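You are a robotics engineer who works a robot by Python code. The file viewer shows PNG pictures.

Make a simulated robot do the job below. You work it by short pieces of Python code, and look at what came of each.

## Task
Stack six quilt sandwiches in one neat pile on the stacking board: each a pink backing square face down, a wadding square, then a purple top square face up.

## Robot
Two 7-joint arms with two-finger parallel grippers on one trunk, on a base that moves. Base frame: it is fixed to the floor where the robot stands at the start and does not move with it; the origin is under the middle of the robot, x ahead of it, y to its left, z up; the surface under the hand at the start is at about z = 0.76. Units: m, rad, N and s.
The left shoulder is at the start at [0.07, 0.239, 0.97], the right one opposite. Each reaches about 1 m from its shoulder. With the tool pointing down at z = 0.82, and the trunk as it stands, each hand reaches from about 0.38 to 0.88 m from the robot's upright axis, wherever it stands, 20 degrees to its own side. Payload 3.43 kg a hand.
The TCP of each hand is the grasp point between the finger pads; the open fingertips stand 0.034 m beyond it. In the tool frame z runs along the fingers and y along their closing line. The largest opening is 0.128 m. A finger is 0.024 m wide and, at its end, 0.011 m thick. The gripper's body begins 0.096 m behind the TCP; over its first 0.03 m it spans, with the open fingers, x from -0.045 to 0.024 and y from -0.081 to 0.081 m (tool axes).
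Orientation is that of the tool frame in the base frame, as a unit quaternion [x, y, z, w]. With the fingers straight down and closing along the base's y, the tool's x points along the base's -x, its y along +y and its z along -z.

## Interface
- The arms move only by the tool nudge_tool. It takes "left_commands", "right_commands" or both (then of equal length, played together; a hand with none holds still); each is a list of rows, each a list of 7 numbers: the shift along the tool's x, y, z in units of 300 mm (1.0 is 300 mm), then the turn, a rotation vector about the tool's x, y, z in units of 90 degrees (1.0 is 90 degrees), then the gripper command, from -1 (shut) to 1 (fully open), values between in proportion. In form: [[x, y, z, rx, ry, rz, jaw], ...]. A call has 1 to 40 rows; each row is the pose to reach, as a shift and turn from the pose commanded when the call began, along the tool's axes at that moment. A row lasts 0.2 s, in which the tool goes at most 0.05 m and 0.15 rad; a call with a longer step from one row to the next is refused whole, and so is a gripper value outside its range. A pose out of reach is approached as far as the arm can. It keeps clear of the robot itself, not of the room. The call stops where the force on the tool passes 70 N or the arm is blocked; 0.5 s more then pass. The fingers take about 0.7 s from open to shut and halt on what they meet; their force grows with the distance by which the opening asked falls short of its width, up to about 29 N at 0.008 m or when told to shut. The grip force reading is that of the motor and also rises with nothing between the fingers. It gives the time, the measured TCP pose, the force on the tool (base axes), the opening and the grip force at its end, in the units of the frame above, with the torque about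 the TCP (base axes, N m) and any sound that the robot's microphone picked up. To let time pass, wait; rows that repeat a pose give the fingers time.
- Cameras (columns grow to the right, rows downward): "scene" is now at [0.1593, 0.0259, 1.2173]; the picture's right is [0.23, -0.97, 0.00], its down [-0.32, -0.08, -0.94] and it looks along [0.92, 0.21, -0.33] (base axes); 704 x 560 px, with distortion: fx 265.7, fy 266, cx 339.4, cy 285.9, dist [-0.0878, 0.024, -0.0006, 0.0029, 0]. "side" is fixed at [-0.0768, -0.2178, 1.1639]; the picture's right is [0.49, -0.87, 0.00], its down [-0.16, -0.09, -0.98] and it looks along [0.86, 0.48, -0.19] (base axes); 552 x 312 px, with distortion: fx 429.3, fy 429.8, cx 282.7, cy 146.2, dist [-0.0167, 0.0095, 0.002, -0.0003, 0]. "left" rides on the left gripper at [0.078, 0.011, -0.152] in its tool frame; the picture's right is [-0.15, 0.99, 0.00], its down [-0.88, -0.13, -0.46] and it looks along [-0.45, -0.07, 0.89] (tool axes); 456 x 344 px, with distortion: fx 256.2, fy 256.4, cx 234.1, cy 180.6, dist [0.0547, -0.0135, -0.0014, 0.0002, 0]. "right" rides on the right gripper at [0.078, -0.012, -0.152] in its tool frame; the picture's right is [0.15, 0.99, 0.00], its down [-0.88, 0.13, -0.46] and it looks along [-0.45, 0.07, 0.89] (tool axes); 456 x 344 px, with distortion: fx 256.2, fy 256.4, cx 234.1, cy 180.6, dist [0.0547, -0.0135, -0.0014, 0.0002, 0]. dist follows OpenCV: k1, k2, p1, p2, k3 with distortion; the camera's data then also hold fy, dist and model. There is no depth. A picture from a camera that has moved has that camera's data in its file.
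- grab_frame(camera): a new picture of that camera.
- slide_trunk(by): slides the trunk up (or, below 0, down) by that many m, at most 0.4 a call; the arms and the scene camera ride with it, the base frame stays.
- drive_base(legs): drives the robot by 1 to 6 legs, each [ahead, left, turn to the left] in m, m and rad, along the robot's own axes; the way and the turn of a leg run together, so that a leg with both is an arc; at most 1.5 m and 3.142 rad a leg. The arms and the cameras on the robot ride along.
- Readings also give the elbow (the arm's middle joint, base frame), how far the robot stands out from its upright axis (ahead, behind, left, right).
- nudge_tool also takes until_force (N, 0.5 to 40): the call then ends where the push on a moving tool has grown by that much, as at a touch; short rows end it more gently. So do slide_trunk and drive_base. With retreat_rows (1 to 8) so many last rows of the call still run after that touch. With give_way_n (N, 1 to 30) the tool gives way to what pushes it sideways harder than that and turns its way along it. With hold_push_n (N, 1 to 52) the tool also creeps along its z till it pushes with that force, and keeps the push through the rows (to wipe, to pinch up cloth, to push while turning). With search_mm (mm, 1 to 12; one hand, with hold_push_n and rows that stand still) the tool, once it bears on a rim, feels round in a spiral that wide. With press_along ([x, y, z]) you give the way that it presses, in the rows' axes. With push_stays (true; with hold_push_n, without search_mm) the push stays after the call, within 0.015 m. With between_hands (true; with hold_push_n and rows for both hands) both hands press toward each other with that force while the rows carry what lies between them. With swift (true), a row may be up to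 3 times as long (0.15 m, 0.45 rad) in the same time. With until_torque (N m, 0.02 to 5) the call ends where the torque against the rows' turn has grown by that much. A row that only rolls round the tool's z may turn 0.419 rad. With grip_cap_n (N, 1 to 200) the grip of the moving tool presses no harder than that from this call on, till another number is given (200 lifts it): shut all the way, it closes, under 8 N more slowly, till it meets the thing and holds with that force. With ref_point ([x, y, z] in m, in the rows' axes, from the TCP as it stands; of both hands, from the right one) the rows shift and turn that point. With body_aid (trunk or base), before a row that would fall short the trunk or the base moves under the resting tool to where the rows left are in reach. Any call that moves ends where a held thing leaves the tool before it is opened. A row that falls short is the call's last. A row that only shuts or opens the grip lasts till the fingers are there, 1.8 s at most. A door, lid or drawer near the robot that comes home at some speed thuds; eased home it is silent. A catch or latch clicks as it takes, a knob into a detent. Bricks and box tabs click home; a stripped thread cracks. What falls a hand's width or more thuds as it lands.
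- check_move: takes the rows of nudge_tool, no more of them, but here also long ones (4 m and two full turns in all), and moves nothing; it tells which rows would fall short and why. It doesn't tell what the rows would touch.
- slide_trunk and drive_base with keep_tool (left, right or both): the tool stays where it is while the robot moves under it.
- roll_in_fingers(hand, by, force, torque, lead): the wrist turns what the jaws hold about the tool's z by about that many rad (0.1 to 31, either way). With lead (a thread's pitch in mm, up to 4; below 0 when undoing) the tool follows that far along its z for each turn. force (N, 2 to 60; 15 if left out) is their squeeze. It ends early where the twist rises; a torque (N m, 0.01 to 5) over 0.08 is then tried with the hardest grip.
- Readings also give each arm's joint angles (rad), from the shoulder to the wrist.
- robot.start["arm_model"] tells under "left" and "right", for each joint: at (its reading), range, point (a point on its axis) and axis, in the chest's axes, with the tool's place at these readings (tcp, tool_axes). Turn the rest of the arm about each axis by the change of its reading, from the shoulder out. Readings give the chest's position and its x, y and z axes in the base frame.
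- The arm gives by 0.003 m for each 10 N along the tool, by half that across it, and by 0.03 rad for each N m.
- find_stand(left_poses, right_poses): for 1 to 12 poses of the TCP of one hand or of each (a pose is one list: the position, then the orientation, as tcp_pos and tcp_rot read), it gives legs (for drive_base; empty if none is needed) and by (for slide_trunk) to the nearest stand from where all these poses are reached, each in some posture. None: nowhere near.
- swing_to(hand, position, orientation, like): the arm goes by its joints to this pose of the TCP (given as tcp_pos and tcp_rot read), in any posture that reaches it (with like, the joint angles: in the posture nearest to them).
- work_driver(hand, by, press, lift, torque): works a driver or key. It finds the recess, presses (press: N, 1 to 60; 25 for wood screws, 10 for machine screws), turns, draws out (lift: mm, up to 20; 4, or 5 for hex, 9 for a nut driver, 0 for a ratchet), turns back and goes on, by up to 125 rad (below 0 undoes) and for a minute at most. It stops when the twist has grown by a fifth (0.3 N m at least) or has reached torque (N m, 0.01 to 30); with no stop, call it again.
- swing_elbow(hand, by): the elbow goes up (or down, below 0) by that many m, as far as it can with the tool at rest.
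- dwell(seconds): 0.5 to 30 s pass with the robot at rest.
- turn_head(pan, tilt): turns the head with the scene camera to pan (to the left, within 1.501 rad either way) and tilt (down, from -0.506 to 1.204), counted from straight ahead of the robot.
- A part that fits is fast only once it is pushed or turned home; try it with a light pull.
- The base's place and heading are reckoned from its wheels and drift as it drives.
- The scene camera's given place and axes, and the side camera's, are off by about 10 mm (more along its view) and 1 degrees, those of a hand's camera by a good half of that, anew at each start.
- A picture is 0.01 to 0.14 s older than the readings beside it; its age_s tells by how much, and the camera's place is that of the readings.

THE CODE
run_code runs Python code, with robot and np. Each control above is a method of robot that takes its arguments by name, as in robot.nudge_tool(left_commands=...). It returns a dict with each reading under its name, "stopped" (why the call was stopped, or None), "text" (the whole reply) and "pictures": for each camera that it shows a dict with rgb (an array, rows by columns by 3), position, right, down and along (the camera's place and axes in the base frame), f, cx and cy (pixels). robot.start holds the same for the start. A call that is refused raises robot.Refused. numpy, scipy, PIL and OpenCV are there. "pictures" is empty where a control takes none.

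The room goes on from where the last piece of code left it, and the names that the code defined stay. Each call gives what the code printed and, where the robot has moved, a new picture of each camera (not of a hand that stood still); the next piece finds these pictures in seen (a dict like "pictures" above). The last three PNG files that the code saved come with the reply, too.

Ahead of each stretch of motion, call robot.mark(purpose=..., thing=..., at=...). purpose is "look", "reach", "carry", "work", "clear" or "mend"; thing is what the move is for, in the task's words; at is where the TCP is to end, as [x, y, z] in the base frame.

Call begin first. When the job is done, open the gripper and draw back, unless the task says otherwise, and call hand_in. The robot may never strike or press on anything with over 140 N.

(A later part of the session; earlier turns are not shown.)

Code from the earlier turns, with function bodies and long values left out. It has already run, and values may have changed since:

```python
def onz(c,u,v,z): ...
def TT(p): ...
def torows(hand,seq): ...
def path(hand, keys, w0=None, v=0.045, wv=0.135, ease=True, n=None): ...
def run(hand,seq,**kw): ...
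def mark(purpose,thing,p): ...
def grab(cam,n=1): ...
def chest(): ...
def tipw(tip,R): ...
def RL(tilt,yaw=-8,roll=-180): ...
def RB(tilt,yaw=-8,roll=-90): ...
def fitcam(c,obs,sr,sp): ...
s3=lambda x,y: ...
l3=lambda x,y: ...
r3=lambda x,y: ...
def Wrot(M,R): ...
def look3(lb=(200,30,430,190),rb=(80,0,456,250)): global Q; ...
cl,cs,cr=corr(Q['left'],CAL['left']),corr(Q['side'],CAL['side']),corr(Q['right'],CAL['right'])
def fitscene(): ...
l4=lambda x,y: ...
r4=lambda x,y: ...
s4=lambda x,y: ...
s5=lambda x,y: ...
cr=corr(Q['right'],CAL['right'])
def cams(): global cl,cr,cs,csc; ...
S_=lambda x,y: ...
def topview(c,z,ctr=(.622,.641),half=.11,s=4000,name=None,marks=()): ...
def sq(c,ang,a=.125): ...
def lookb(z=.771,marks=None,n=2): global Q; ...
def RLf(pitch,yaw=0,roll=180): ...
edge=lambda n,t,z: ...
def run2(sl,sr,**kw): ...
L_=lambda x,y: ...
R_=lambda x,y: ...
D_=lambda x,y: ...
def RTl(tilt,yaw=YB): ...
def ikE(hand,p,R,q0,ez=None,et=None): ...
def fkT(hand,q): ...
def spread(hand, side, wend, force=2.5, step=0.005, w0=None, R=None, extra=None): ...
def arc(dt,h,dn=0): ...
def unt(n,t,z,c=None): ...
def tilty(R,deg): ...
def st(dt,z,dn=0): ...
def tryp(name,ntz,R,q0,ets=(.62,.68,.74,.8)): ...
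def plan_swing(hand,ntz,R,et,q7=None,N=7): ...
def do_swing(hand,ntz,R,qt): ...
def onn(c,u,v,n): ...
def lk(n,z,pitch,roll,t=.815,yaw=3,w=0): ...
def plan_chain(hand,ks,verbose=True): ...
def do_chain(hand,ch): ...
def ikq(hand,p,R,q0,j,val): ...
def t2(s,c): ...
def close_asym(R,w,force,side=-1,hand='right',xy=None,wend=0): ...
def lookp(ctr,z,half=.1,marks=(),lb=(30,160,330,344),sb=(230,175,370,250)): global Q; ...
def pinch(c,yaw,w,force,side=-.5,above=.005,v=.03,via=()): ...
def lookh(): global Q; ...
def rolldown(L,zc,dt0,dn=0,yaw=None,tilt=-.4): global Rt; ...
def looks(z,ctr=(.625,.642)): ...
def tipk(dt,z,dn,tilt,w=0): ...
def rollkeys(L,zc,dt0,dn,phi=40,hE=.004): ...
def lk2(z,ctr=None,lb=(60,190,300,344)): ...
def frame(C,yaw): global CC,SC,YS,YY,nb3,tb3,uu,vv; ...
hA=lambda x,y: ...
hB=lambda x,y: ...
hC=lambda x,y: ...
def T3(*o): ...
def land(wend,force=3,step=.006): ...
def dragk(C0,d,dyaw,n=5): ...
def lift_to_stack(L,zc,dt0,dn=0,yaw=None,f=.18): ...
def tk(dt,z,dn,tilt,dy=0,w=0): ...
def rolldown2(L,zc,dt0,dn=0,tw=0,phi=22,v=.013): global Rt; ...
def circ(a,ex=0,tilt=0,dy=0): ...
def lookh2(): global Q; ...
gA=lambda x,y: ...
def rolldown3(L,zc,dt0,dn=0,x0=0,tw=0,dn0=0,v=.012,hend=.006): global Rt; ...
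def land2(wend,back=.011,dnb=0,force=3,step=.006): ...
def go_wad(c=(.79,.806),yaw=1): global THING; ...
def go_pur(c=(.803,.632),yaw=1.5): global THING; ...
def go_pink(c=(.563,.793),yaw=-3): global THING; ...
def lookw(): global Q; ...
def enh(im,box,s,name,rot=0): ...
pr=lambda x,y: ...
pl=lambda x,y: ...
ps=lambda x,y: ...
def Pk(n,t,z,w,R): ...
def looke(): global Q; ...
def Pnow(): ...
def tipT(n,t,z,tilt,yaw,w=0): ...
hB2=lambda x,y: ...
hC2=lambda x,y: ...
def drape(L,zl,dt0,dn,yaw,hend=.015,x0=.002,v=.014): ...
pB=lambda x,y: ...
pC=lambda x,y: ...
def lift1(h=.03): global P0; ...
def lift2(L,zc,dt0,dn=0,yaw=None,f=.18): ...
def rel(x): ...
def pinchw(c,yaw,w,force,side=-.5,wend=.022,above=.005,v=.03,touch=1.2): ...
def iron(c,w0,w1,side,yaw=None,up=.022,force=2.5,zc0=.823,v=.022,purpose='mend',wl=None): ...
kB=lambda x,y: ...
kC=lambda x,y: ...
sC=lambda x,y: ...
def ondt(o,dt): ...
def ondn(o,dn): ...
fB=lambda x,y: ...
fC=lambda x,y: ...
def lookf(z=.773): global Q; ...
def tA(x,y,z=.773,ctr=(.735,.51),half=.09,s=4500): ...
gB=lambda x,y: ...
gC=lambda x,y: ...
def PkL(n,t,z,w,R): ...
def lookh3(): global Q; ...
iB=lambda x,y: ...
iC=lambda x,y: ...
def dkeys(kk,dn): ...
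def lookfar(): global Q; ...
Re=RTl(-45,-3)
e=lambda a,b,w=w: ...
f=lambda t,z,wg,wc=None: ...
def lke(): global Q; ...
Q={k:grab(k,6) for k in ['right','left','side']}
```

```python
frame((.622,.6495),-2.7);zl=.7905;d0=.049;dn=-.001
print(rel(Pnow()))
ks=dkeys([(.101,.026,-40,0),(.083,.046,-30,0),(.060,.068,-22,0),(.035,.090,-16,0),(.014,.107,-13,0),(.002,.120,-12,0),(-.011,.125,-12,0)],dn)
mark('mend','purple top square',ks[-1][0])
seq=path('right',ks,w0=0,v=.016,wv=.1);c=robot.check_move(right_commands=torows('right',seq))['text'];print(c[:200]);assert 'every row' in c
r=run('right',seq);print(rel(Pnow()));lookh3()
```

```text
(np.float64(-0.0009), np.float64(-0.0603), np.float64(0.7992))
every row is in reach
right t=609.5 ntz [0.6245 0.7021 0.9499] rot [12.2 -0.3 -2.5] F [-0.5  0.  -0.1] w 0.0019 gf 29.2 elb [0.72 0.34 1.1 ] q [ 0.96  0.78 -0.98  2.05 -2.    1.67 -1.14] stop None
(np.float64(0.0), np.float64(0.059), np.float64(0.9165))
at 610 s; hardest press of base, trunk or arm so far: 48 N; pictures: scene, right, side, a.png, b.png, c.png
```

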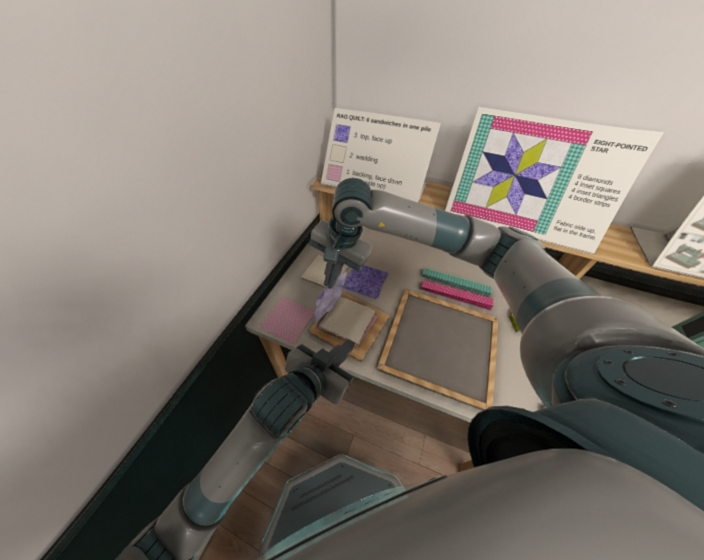

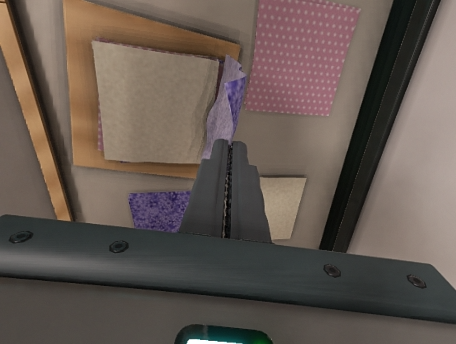

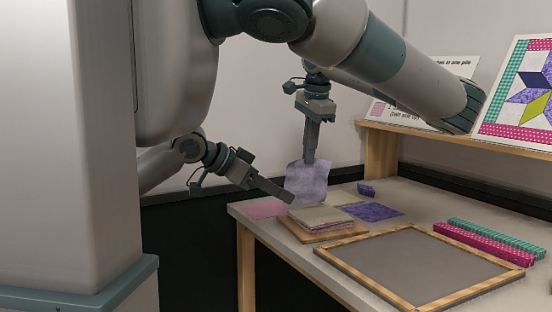

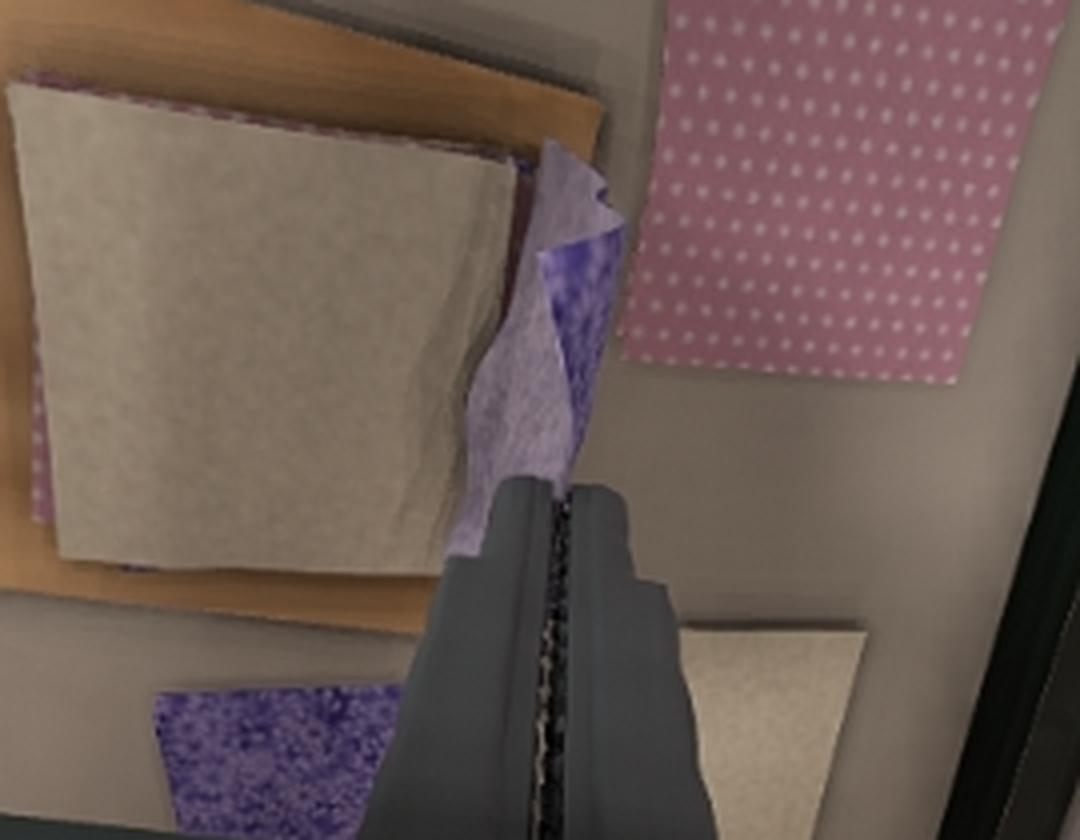

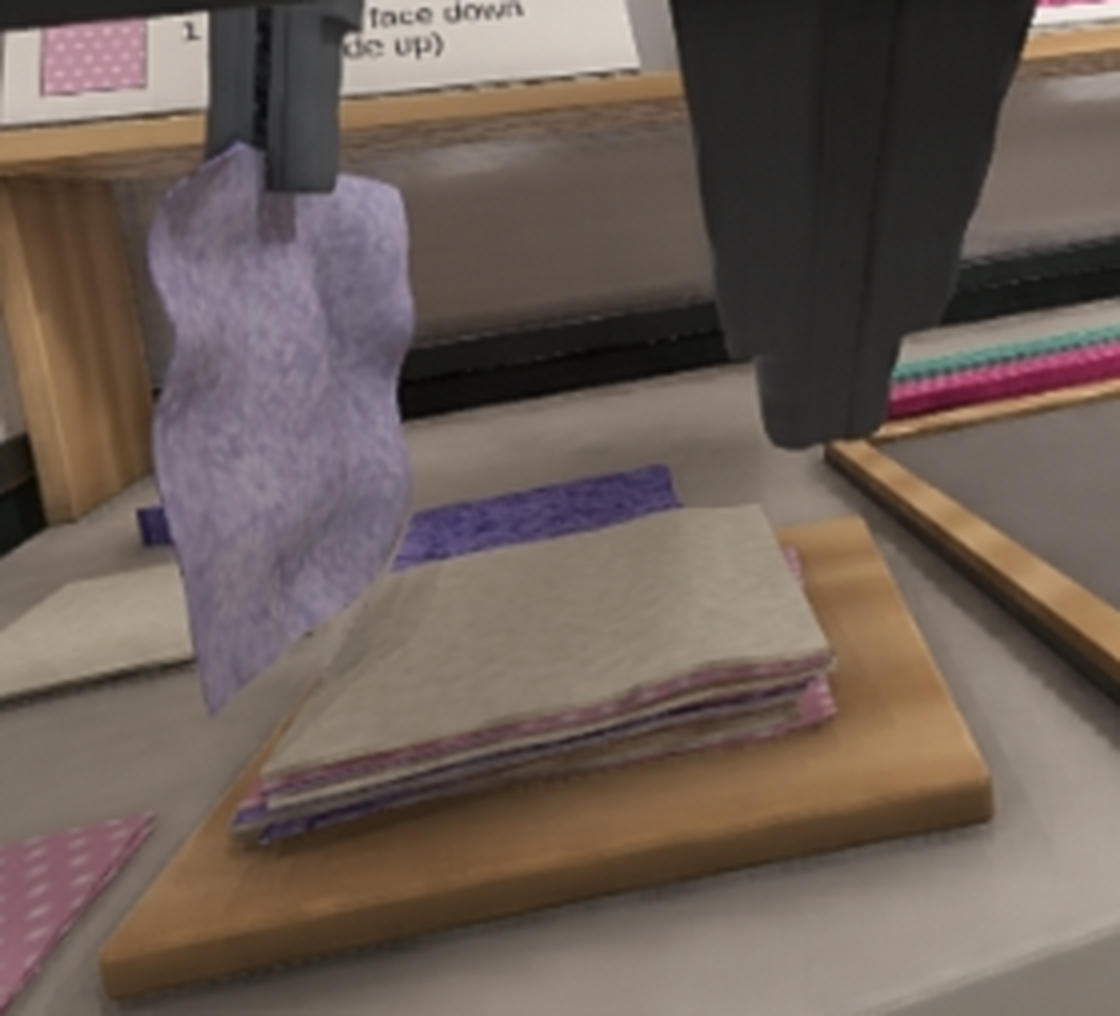

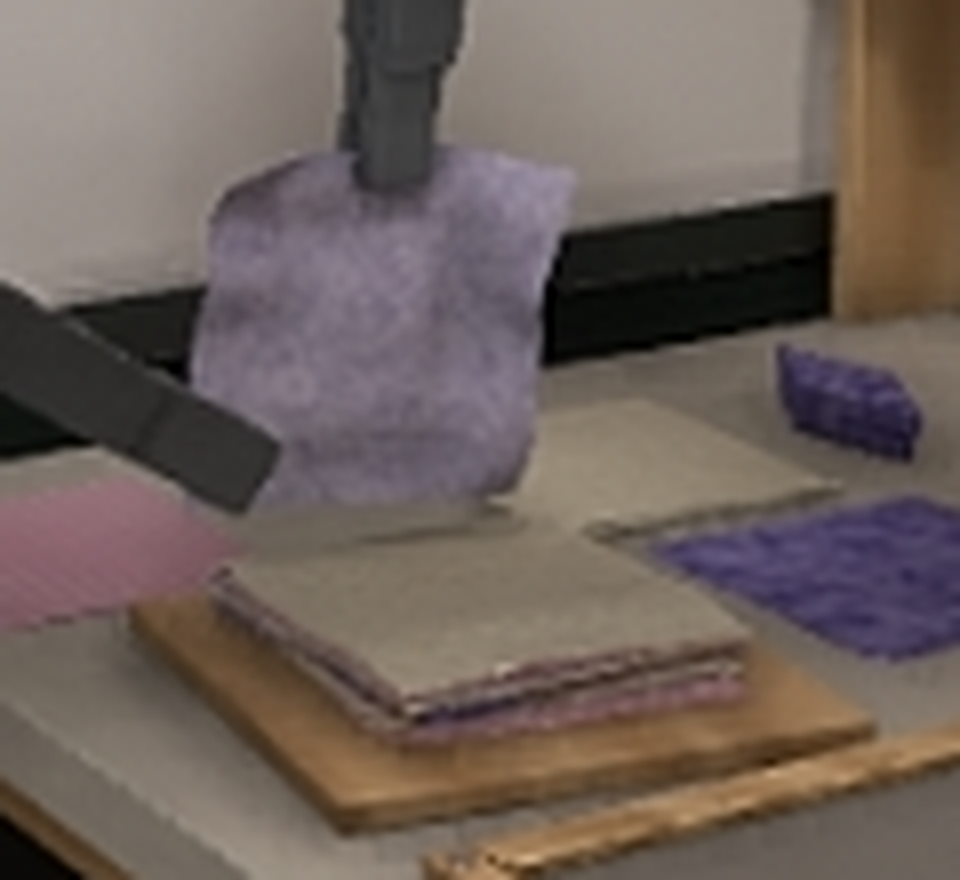

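```python
print('bottom near',rel(T3(hA(548,138),iB(213,716))))
print('bottom far?',rel(T3(iC(515,490),iB(385,575))))
print('bottom mid',rel(T3(iC(370,503),iB(305,635))))
a=T3(hA(8,82),iB(828,650),iC(412,695));b=T3(hA(515,160),iB(263,775),iC(228,568));c=T3(hA(60,557),iB(760,505),iC(752,635))
print('NR',rel(a),'NL',rel(b),'FR',rel(c))
for x,y in [(245,512),(300,506),(370,503),(440,500),(490,493),(515,490)]:
    print(x,y,[rel(ondt(iC(x,y),d)) for d in (.055,.062)])
topview(cr,.790,ctr=(.623,.654),half=.09,s=5000,name='a.png',marks=[sq(CC,YY,.123)])
```

```text
[0.5587 0.7212 0.8078] [0.0017, 0.0017]
bottom near (np.float64(-0.0666), np.float64(0.0686), np.float64(0.8078))
[0.6801 0.711  0.7953] [0.0016, 0.0016]
bottom far? (np.float64(0.0552), np.float64(0.0641), np.float64(0.7953))
[0.6283 0.7212 0.7979] [0.0008, 0.0008]
bottom mid (np.float64(0.0029), np.float64(0.072), np.float64(0.7979))
[0.5607 0.5919 0.7881] [0.0033, 0.0017, 0.0021]
[0.5672 0.7159 0.789 ] [0.003, 0.0005, 0.0027]
[0.6838 0.5862 0.7863] [0.002, 0.003, 0.0023]
NR (np.float64(-0.0586), np.float64(-0.0605), np.float64(0.7881)) NL (np.float64(-0.0579), np.float64(0.0638), np.float64(0.789)) FR (np.float64(0.0647), np.float64(-0.0603), np.float64(0.7863))
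245 512 [(np.float64(-0.0527), np.float64(0.055), np.float64(0.8098)), (np.float64(-0.0492), np.float64(0.062), np.float64(0.8071))]
300 506 [(np.float64(-0.0325), np.float64(0.055), np.float64(0.8084)), (np.float64(-0.0288), np.float64(0.062), np.float64(0.8058))]
370 503 [(np.float64(-0.0063), np.float64(0.055), np.float64(0.8051)), (np.float64(-0.0025), np.float64(0.062), np.float64(0.8025))]
440 500 [(np.float64(0.0204), np.float64(0.055), np.float64(0.8018)), (np.float64(0.0245), np.float64(0.062), np.float64(0.7991))]
490 493 [(np.float64(0.0399), np.float64(0.055), np.float64(0.801)), (np.float64(0.0441), np.float64(0.062), np.float64(0.7983))]
515 490 [(np.float64(0.0497), np.float64(0.055), np.float64(0.8005)), (np.float64(0.054), np.float64(0.062), np.float64(0.7977))]
at 610 s; hardest press of base, trunk or arm so far: 48 N; pictures: a.png
```

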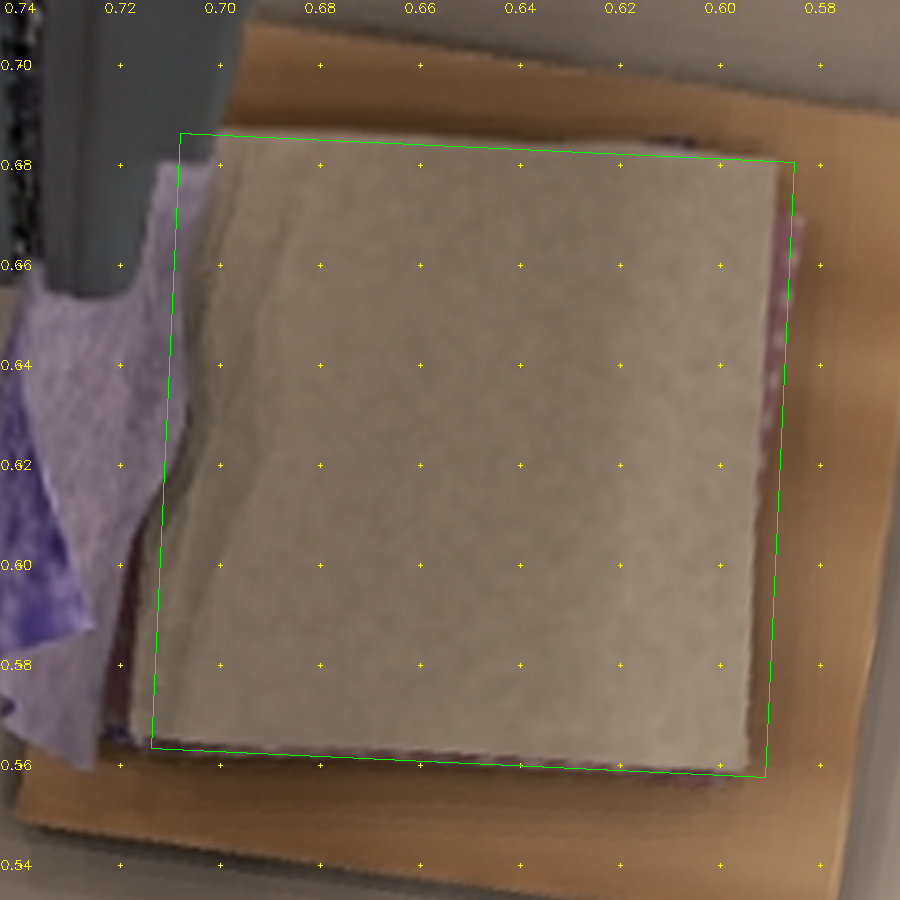

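```python
d0=.056;zl=.7895
ks=dkeys([(0,.121,-12,0)],.007)+dkeys([(.002,.111,-12,0),(.013,.103,-13,0)],.007)+dkeys([(.034,.086,-15,0)],.005)
mark('mend','purple top square',dkeys([(.11,.014,-45,0)],0)[0][0])
seq=path('right',ks,w0=0,v=.011,wv=.1);c=robot.check_move(right_commands=torows('right',seq))['text'];assert 'every row' in c
r=run('right',seq);print(rel(Pnow()));lookh3()
```

```text
right t=611.6 ntz [0.6255 0.6632 0.9082] rot [15.  -0.  -2.6] F [ 0.7 -0.7  0.1] w 0.0019 gf 28.9 elb [0.71 0.28 1.08] q [ 0.83  0.9  -0.98  2.13 -2.06  1.53 -1.17] stop None
(np.float64(0.0027), np.float64(0.0217), np.float64(0.8751))
at 612 s; hardest press of base, trunk or arm so far: 48 N; pictures: scene, right, side, a.png, b.png, c.png
```

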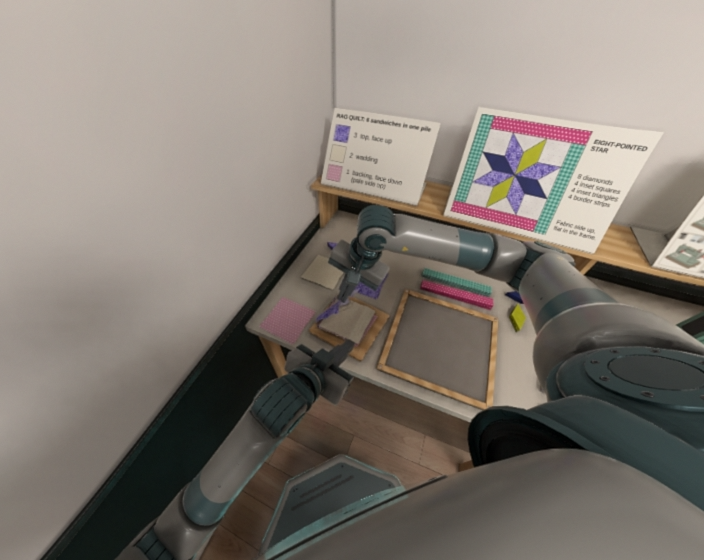

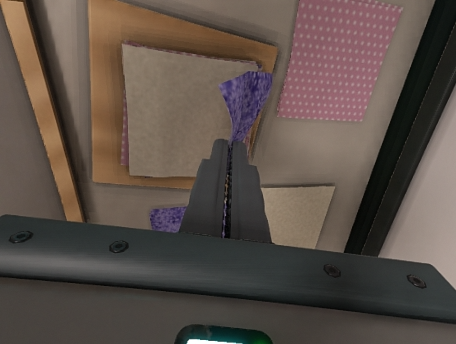

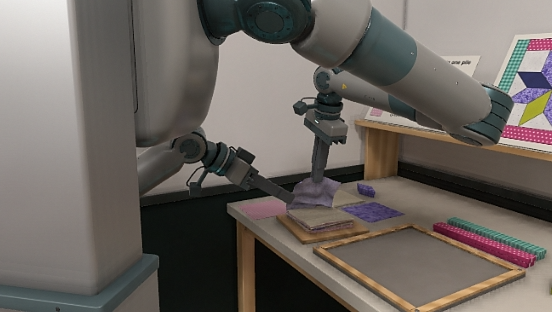

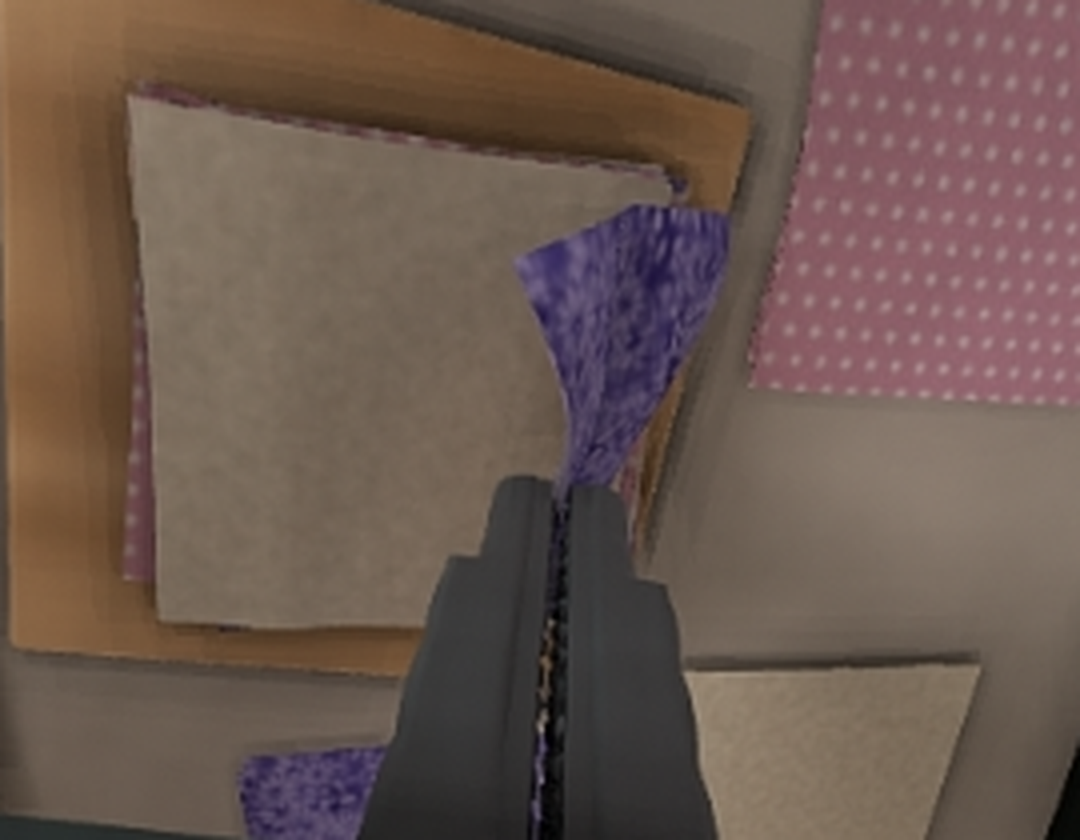

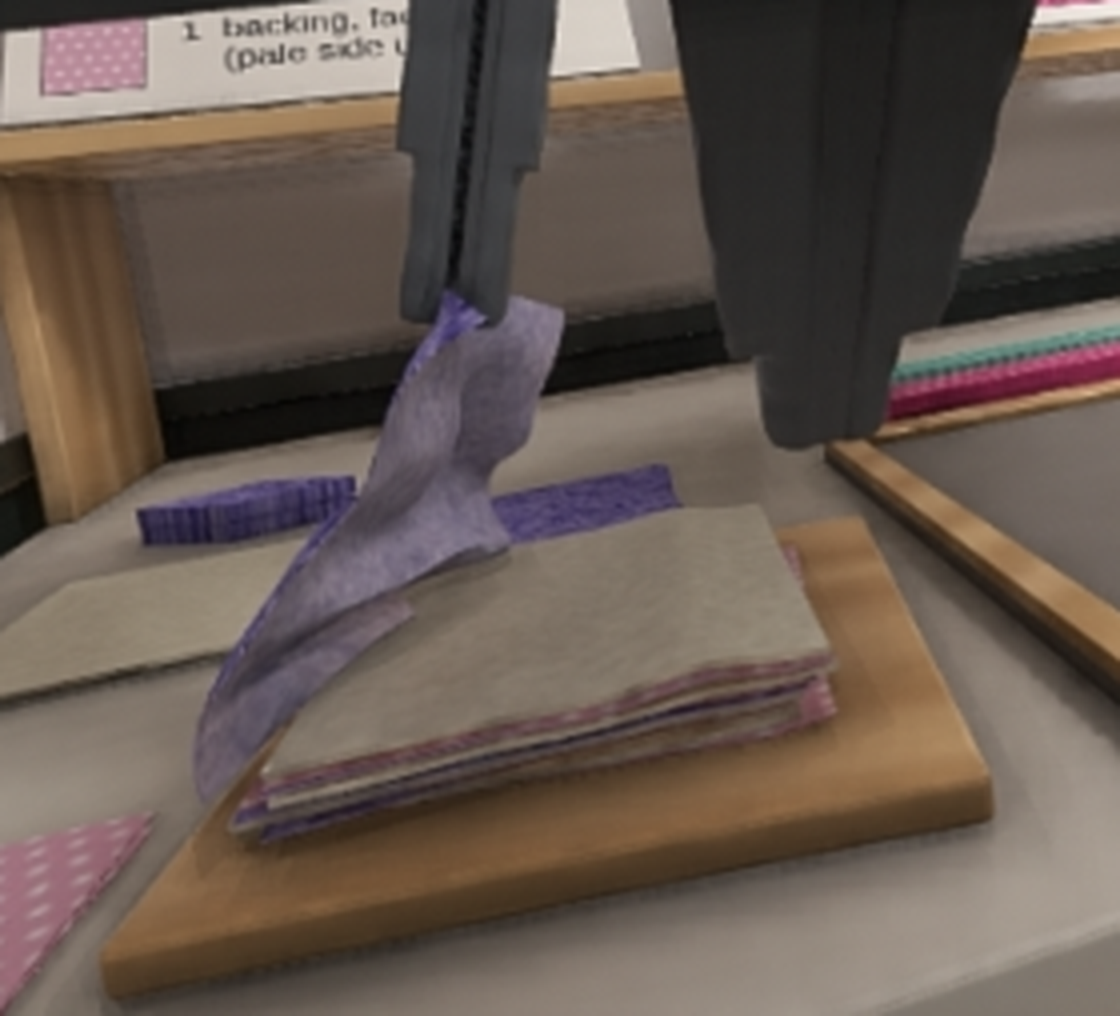

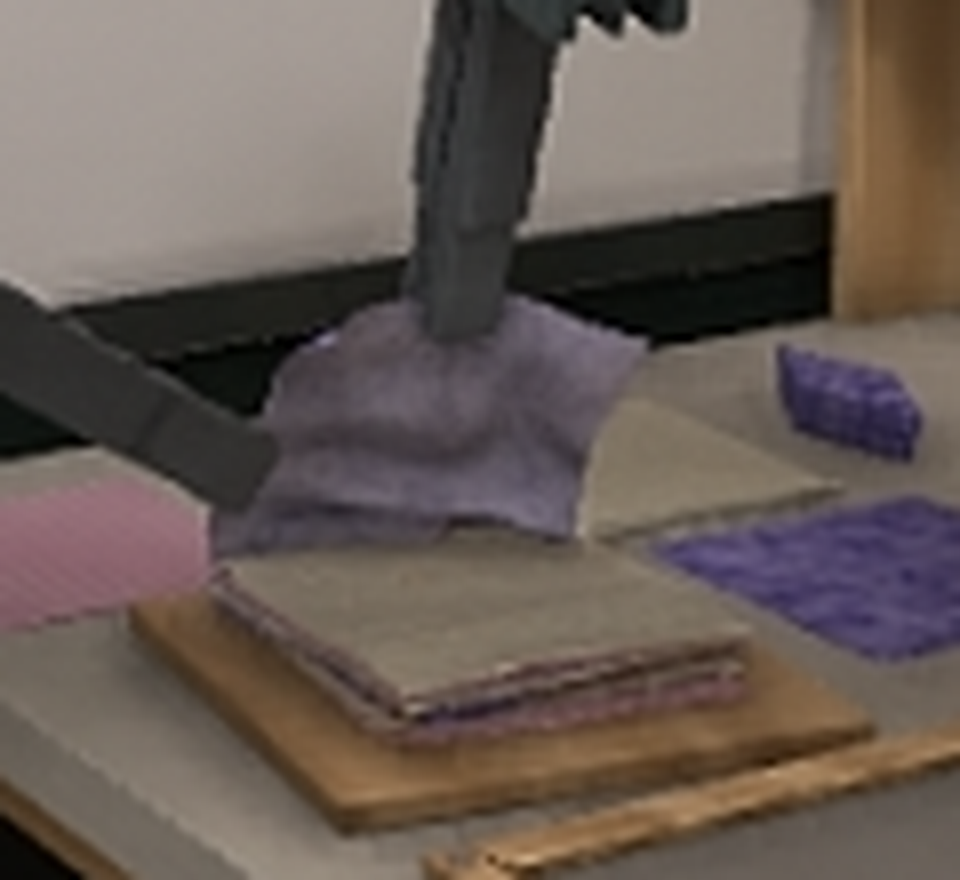

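```python
print('pleat',rel(T3(iB(410,612),iC(437,537))))
print('far',rel(T3(iB(505,548),iC(572,537))))
print('belly near',rel(T3(iB(197,760),hA(727,215))))
print('top near',rel(T3(hA(515,260),iB(478,315),iC(325,340))))
print('top far',rel(T3(iB(562,312),iC(650,342))))
for p in [(205,802),(300,705),(350,655),(410,612),(450,560),(505,548)]:
    c,u,v=iB(*p);print(p,rel(TT(onz(c,u,v,.79))))
Q={k:grab(k,8) for k in ['right','left','side','scene']};cams()
enh(Q['left']['rgb'],(50,150,170,310),7,'b.png',180);enh(Q['side']['rgb'],(275,170,355,230),14,'c.png');enh(Q['scene']['rgb'],(300,275,390,355),12,'a.png')
```

```text
[0.6394 0.6966 0.7926] [0.0007, 0.0007]
pleat (np.float64(0.0151), np.float64(0.0478), np.float64(0.7926))
[0.6771 0.6725 0.7935] [0.0015, 0.0015]
far (np.float64(0.054), np.float64(0.0255), np.float64(0.7935))
[0.5735 0.7299 0.7933] [0.0001, 0.0001]
belly near (np.float64(-0.0522), np.float64(0.0781), np.float64(0.7933))
[0.5749 0.6577 0.8793] [0.0007, 0.0004, 0.0009]
top near (np.float64(-0.0474), np.float64(0.0059), np.float64(0.8793))
[0.686  0.6422 0.8667] [0.0018, 0.0018]
top far (np.float64(0.0643), np.float64(-0.0043), np.float64(0.8667))
(205, 802) (np.float64(-0.0658), np.float64(0.0717), np.float64(0.79))
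(300, 705) (np.float64(-0.0266), np.float64(0.0654), np.float64(0.79))
(350, 655) (np.float64(0.0001), np.float64(0.0609), np.float64(0.79))
(410, 612) (np.float64(0.0249), np.float64(0.0505), np.float64(0.79))
(450, 560) (np.float64(0.0697), np.float64(0.0468), np.float64(0.79))
(505, 548) (np.float64(0.071), np.float64(0.0287), np.float64(0.79))
at 612 s; hardest press of base, trunk or arm so far: 48 N; pictures: b.png, c.png, a.png
```

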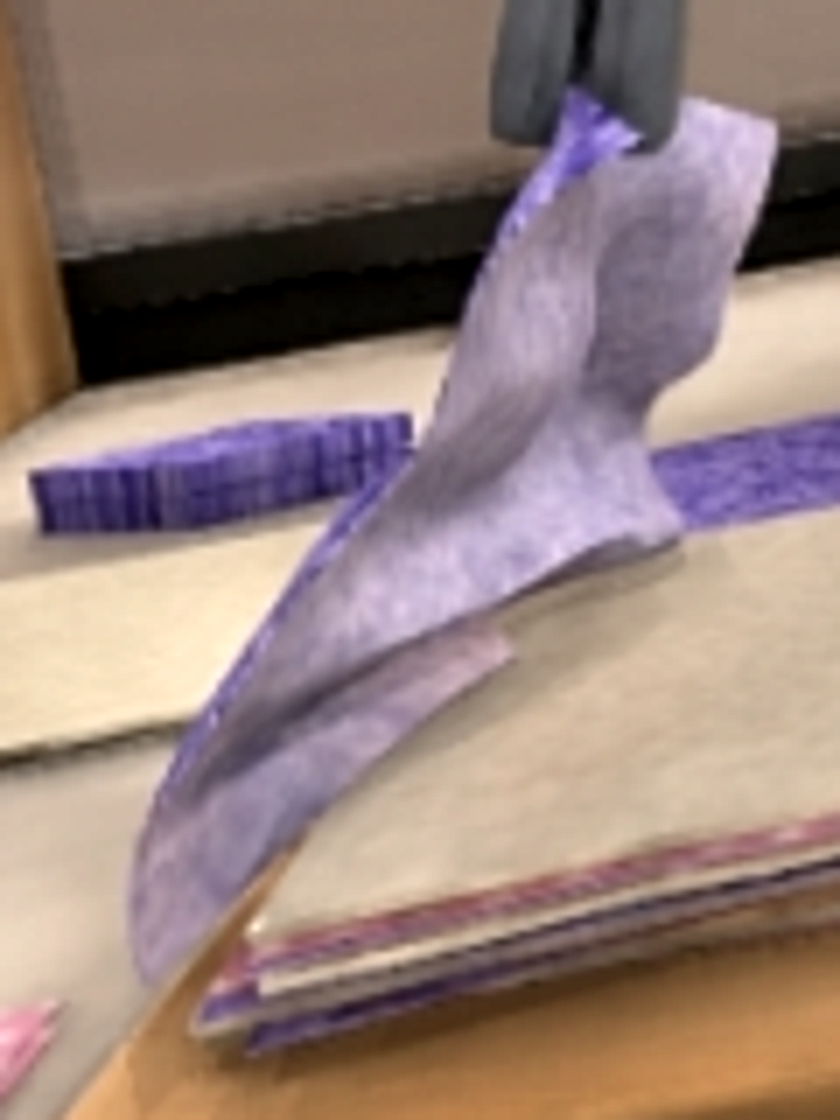

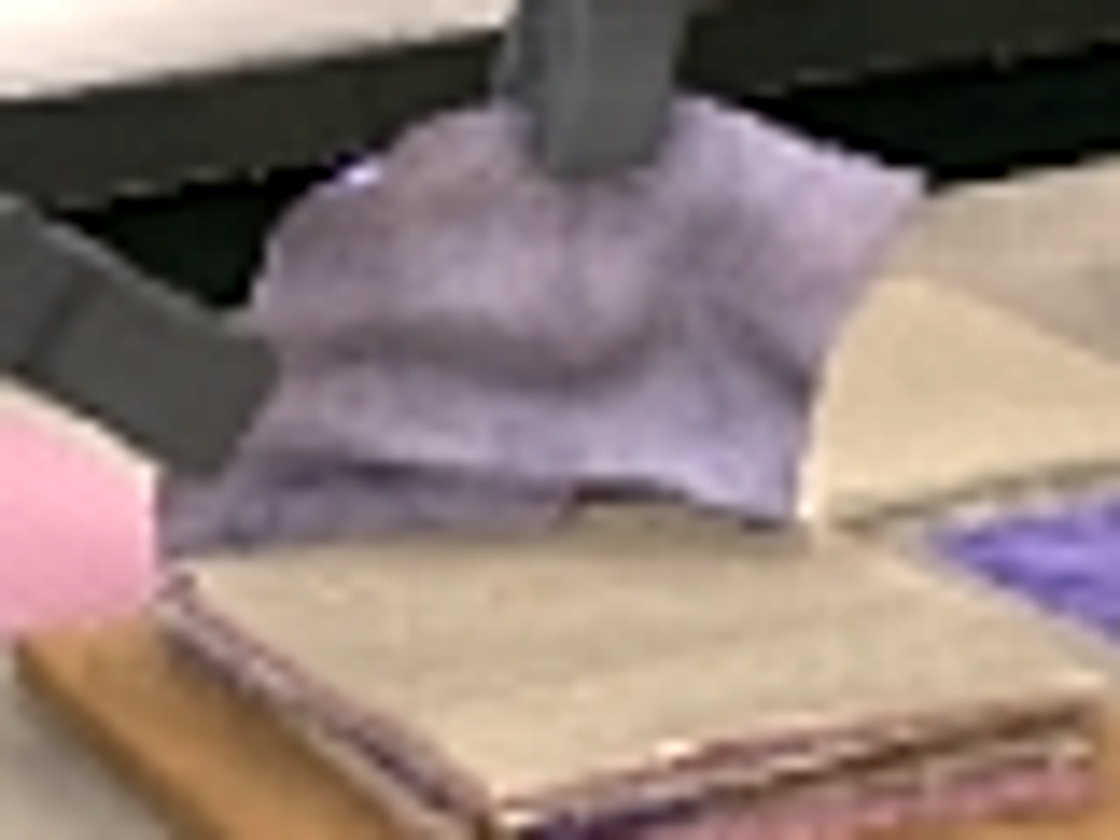

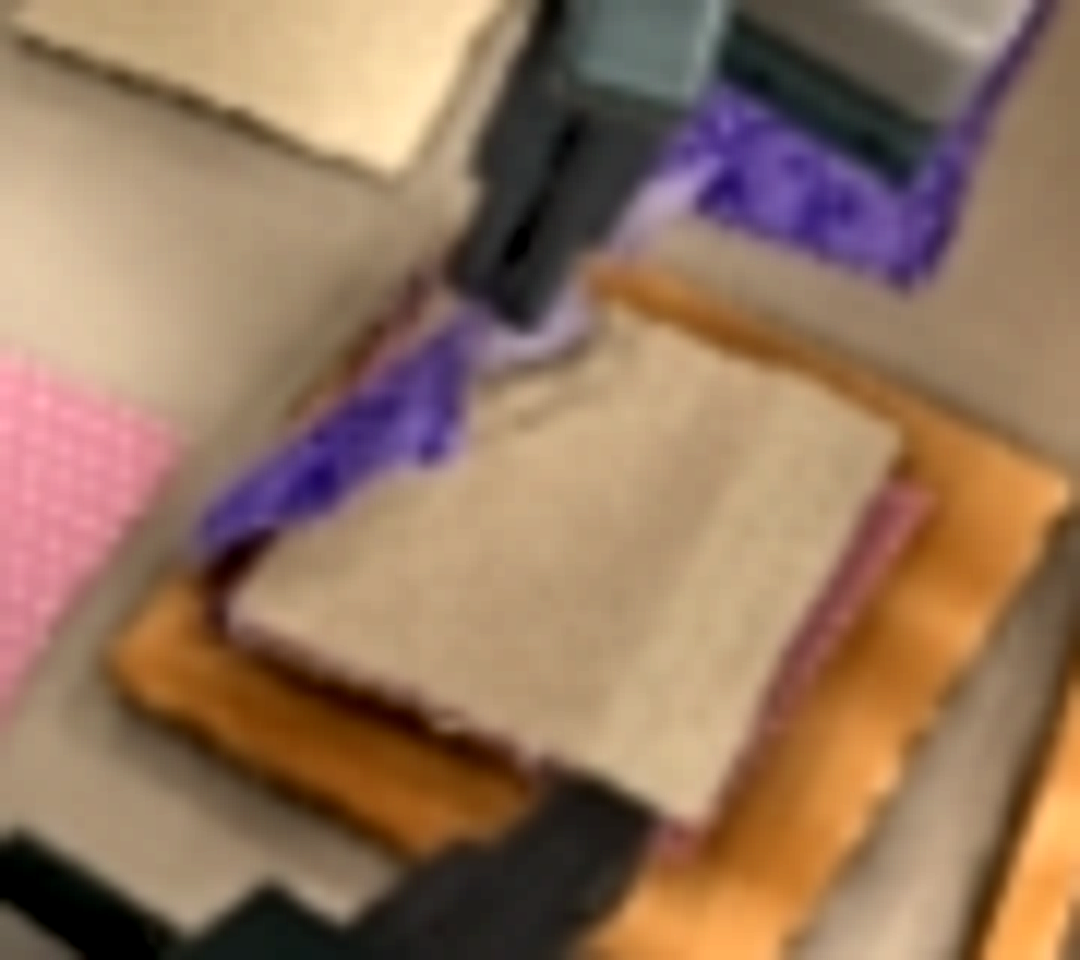

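```python
ks=dkeys([(.018,.106,-13,0),(.002,.124,-12,0),(-.026,.126,-12,0)],.005)
mark('mend','purple top square',ks[-1][0])
seq=path('right',ks,w0=0,v=.014,wv=.1);c=robot.check_move(right_commands=torows('right',seq))['text'];assert 'every row' in c
r=run('right',seq);print(rel(Pnow()));lookh3()
```

```text
right t=613.6 ntz [0.6323 0.7231 0.95  ] rot [12.2 -0.8 -2.6] F [ 1.3  0.3 -0.9] w 0.0019 gf 28.8 elb [0.72 0.36 1.09] q [ 0.98  0.75 -1.    1.99 -2.01  1.67 -1.17] stop None
(np.float64(0.0071), np.float64(0.0803), np.float64(0.9166))
at 614 s; hardest press of base, trunk or arm so far: 48 N; pictures: scene, right, side, a.png, b.png, c.png
```

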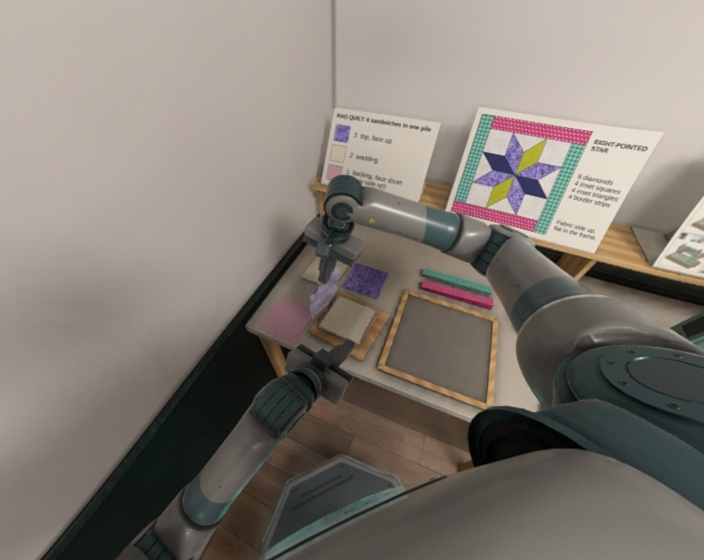

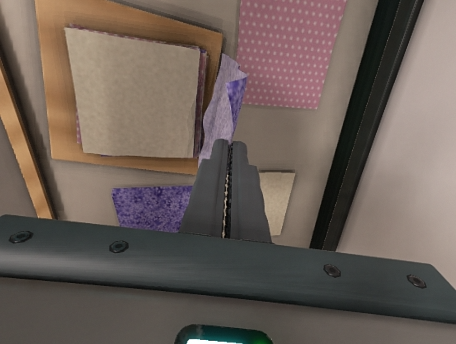

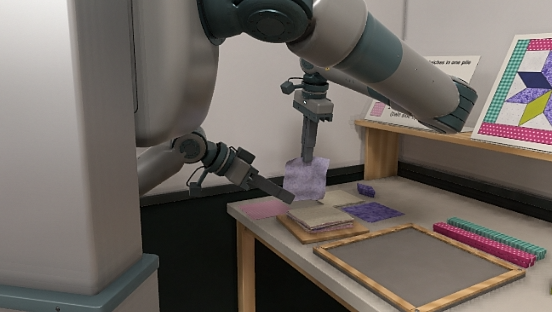

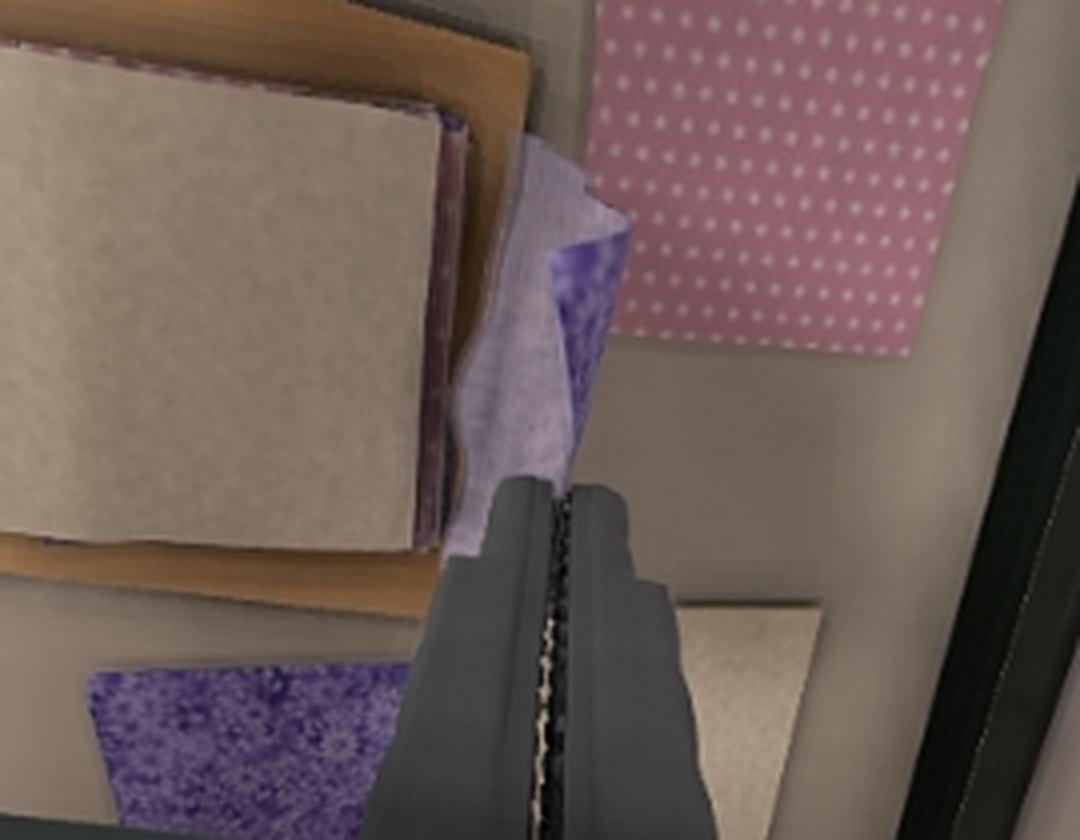

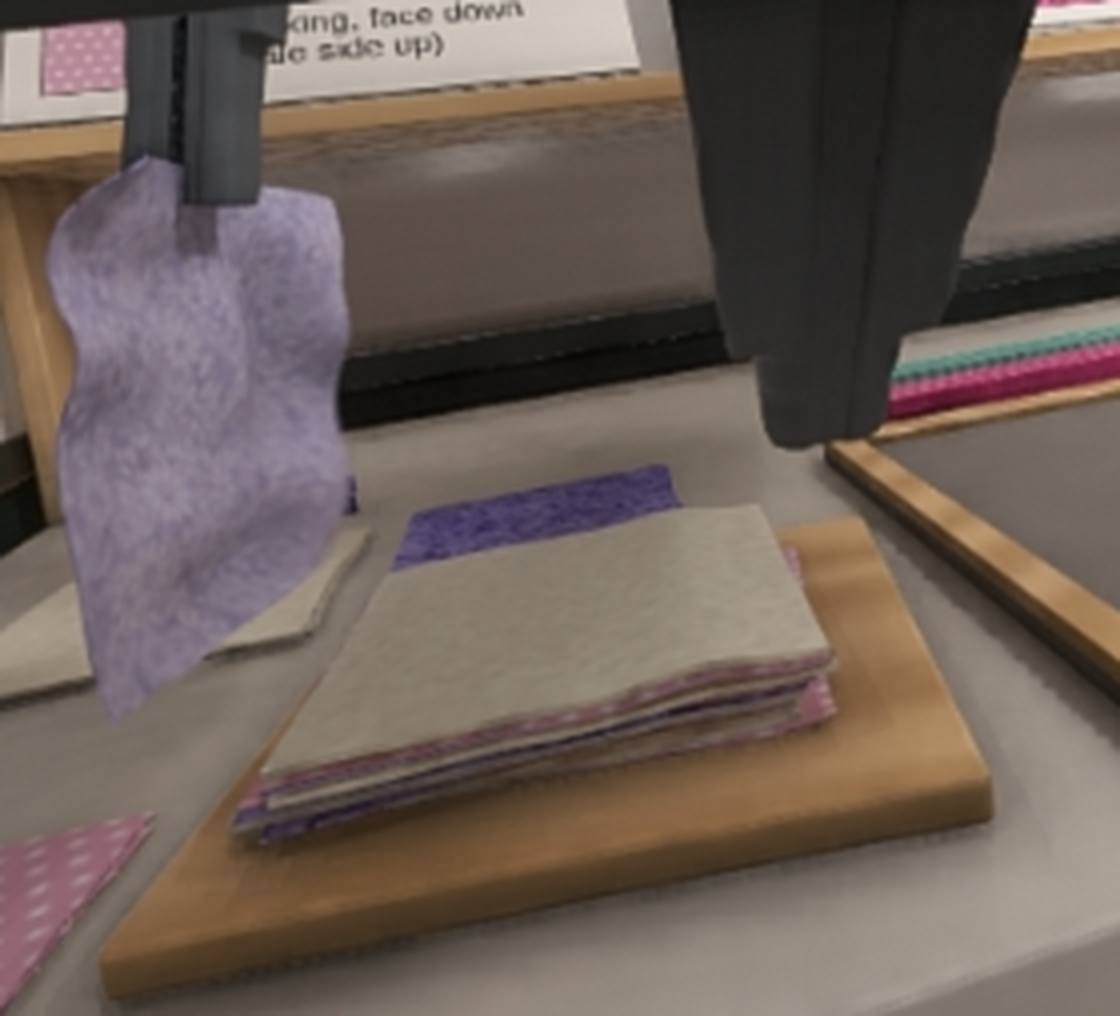

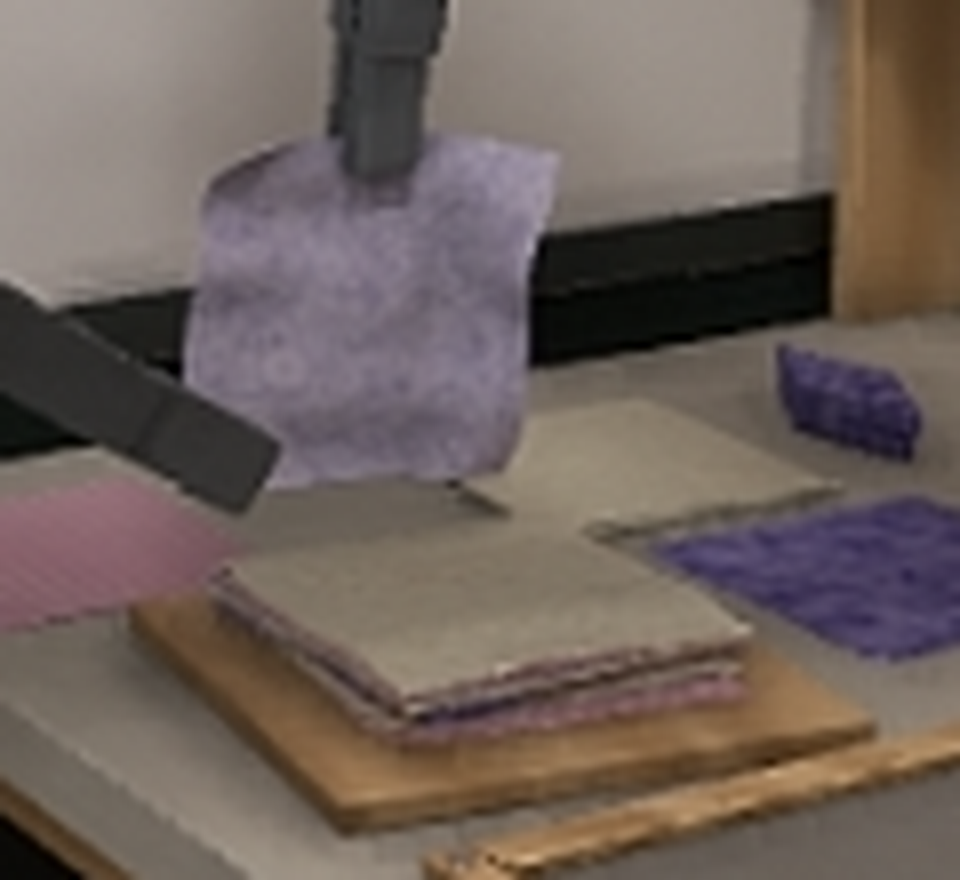

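```python
print('bottom near',rel(T3(hA(525,132),iB(116,724))))
print('bottom far?',rel(T3(iC(505,470),iB(312,575))))
print('FL wad',rel(T3(hA(412,548),iB(392,572))))
print('NL wad',rel(T3(hA(438,115),iB(263,775),iC(228,568))))
for p in [(455,400),(480,320),(465,470),(450,545)]:
    c,u,v=hA(*p);print(p,[rel(TT(onz(c,u,v,z))) for z in (.803,.815)])
```

```text
[0.5652 0.7388 0.8083] [0.0006, 0.0006]
bottom near (np.float64(-0.061), np.float64(0.0865), np.float64(0.8083))
[0.6924 0.7353 0.7952] [0.0, 0.0]
bottom far? (np.float64(0.0663), np.float64(0.089), np.float64(0.7952))
[0.6854 0.7109 0.7925] [0.0013, 0.0013]
FL wad (np.float64(0.0604), np.float64(0.0644), np.float64(0.7925))
[0.5669 0.7161 0.7891] [0.0036, 0.0007, 0.003]
NL wad (np.float64(-0.0582), np.float64(0.0639), np.float64(0.7891))
(455, 400) [(np.float64(0.0093), np.float64(0.0741), np.float64(0.803)), (np.float64(0.0062), np.float64(0.0725), np.float64(0.815))]
(480, 320) [(np.float64(-0.0134), np.float64(0.0793), np.float64(0.803)), (np.float64(-0.0156), np.float64(0.0775), np.float64(0.815))]
(465, 470) [(np.float64(0.0299), np.float64(0.0787), np.float64(0.803)), (np.float64(0.0259), np.float64(0.0769), np.float64(0.815))]
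(450, 545) [(np.float64(0.0541), np.float64(0.076), np.float64(0.803)), (np.float64(0.0491), np.float64(0.0743), np.float64(0.815))]
at 614 s; hardest press of base, trunk or arm so far: 48 N; pictures: none, as the robot has not moved
```

```python
d0=.064
ks=dkeys([(-.016,.108,-12,0),(-.004,.102,-12,0),(.024,.098,-15,0)],.006)+dkeys([(.051,.085,-21,0)],.004)+dkeys([(.074,.066,-28,0)],.002)+dkeys([(.090,.044,-35,0)],.001)
mark('mend','purple top square',dkeys([(.113,.012,-45,0)],0)[0][0])
seq=path('right',ks,w0=0,v=.014,wv=.1);c=robot.check_move(right_commands=torows('right',seq))['text'];assert 'every row' in c
r=run('right',seq);print(rel(Pnow()));lookh3()
```

```text
right t=617.7 ntz [0.6194 0.6056 0.8607] rot [34.9 -0.6 -2.7] F [-0.5  0.4  0.5] w 0.0019 gf 28.8 elb [0.68 0.14 1.1 ] q [ 0.44  1.16 -0.92  2.28 -2.38  0.93 -1.13] stop None
(np.float64(-0.0006), np.float64(-0.0253), np.float64(0.8323))
at 618 s; hardest press of base, trunk or arm so far: 48 N; pictures: scene, right, side, a.png, b.png, c.png
```

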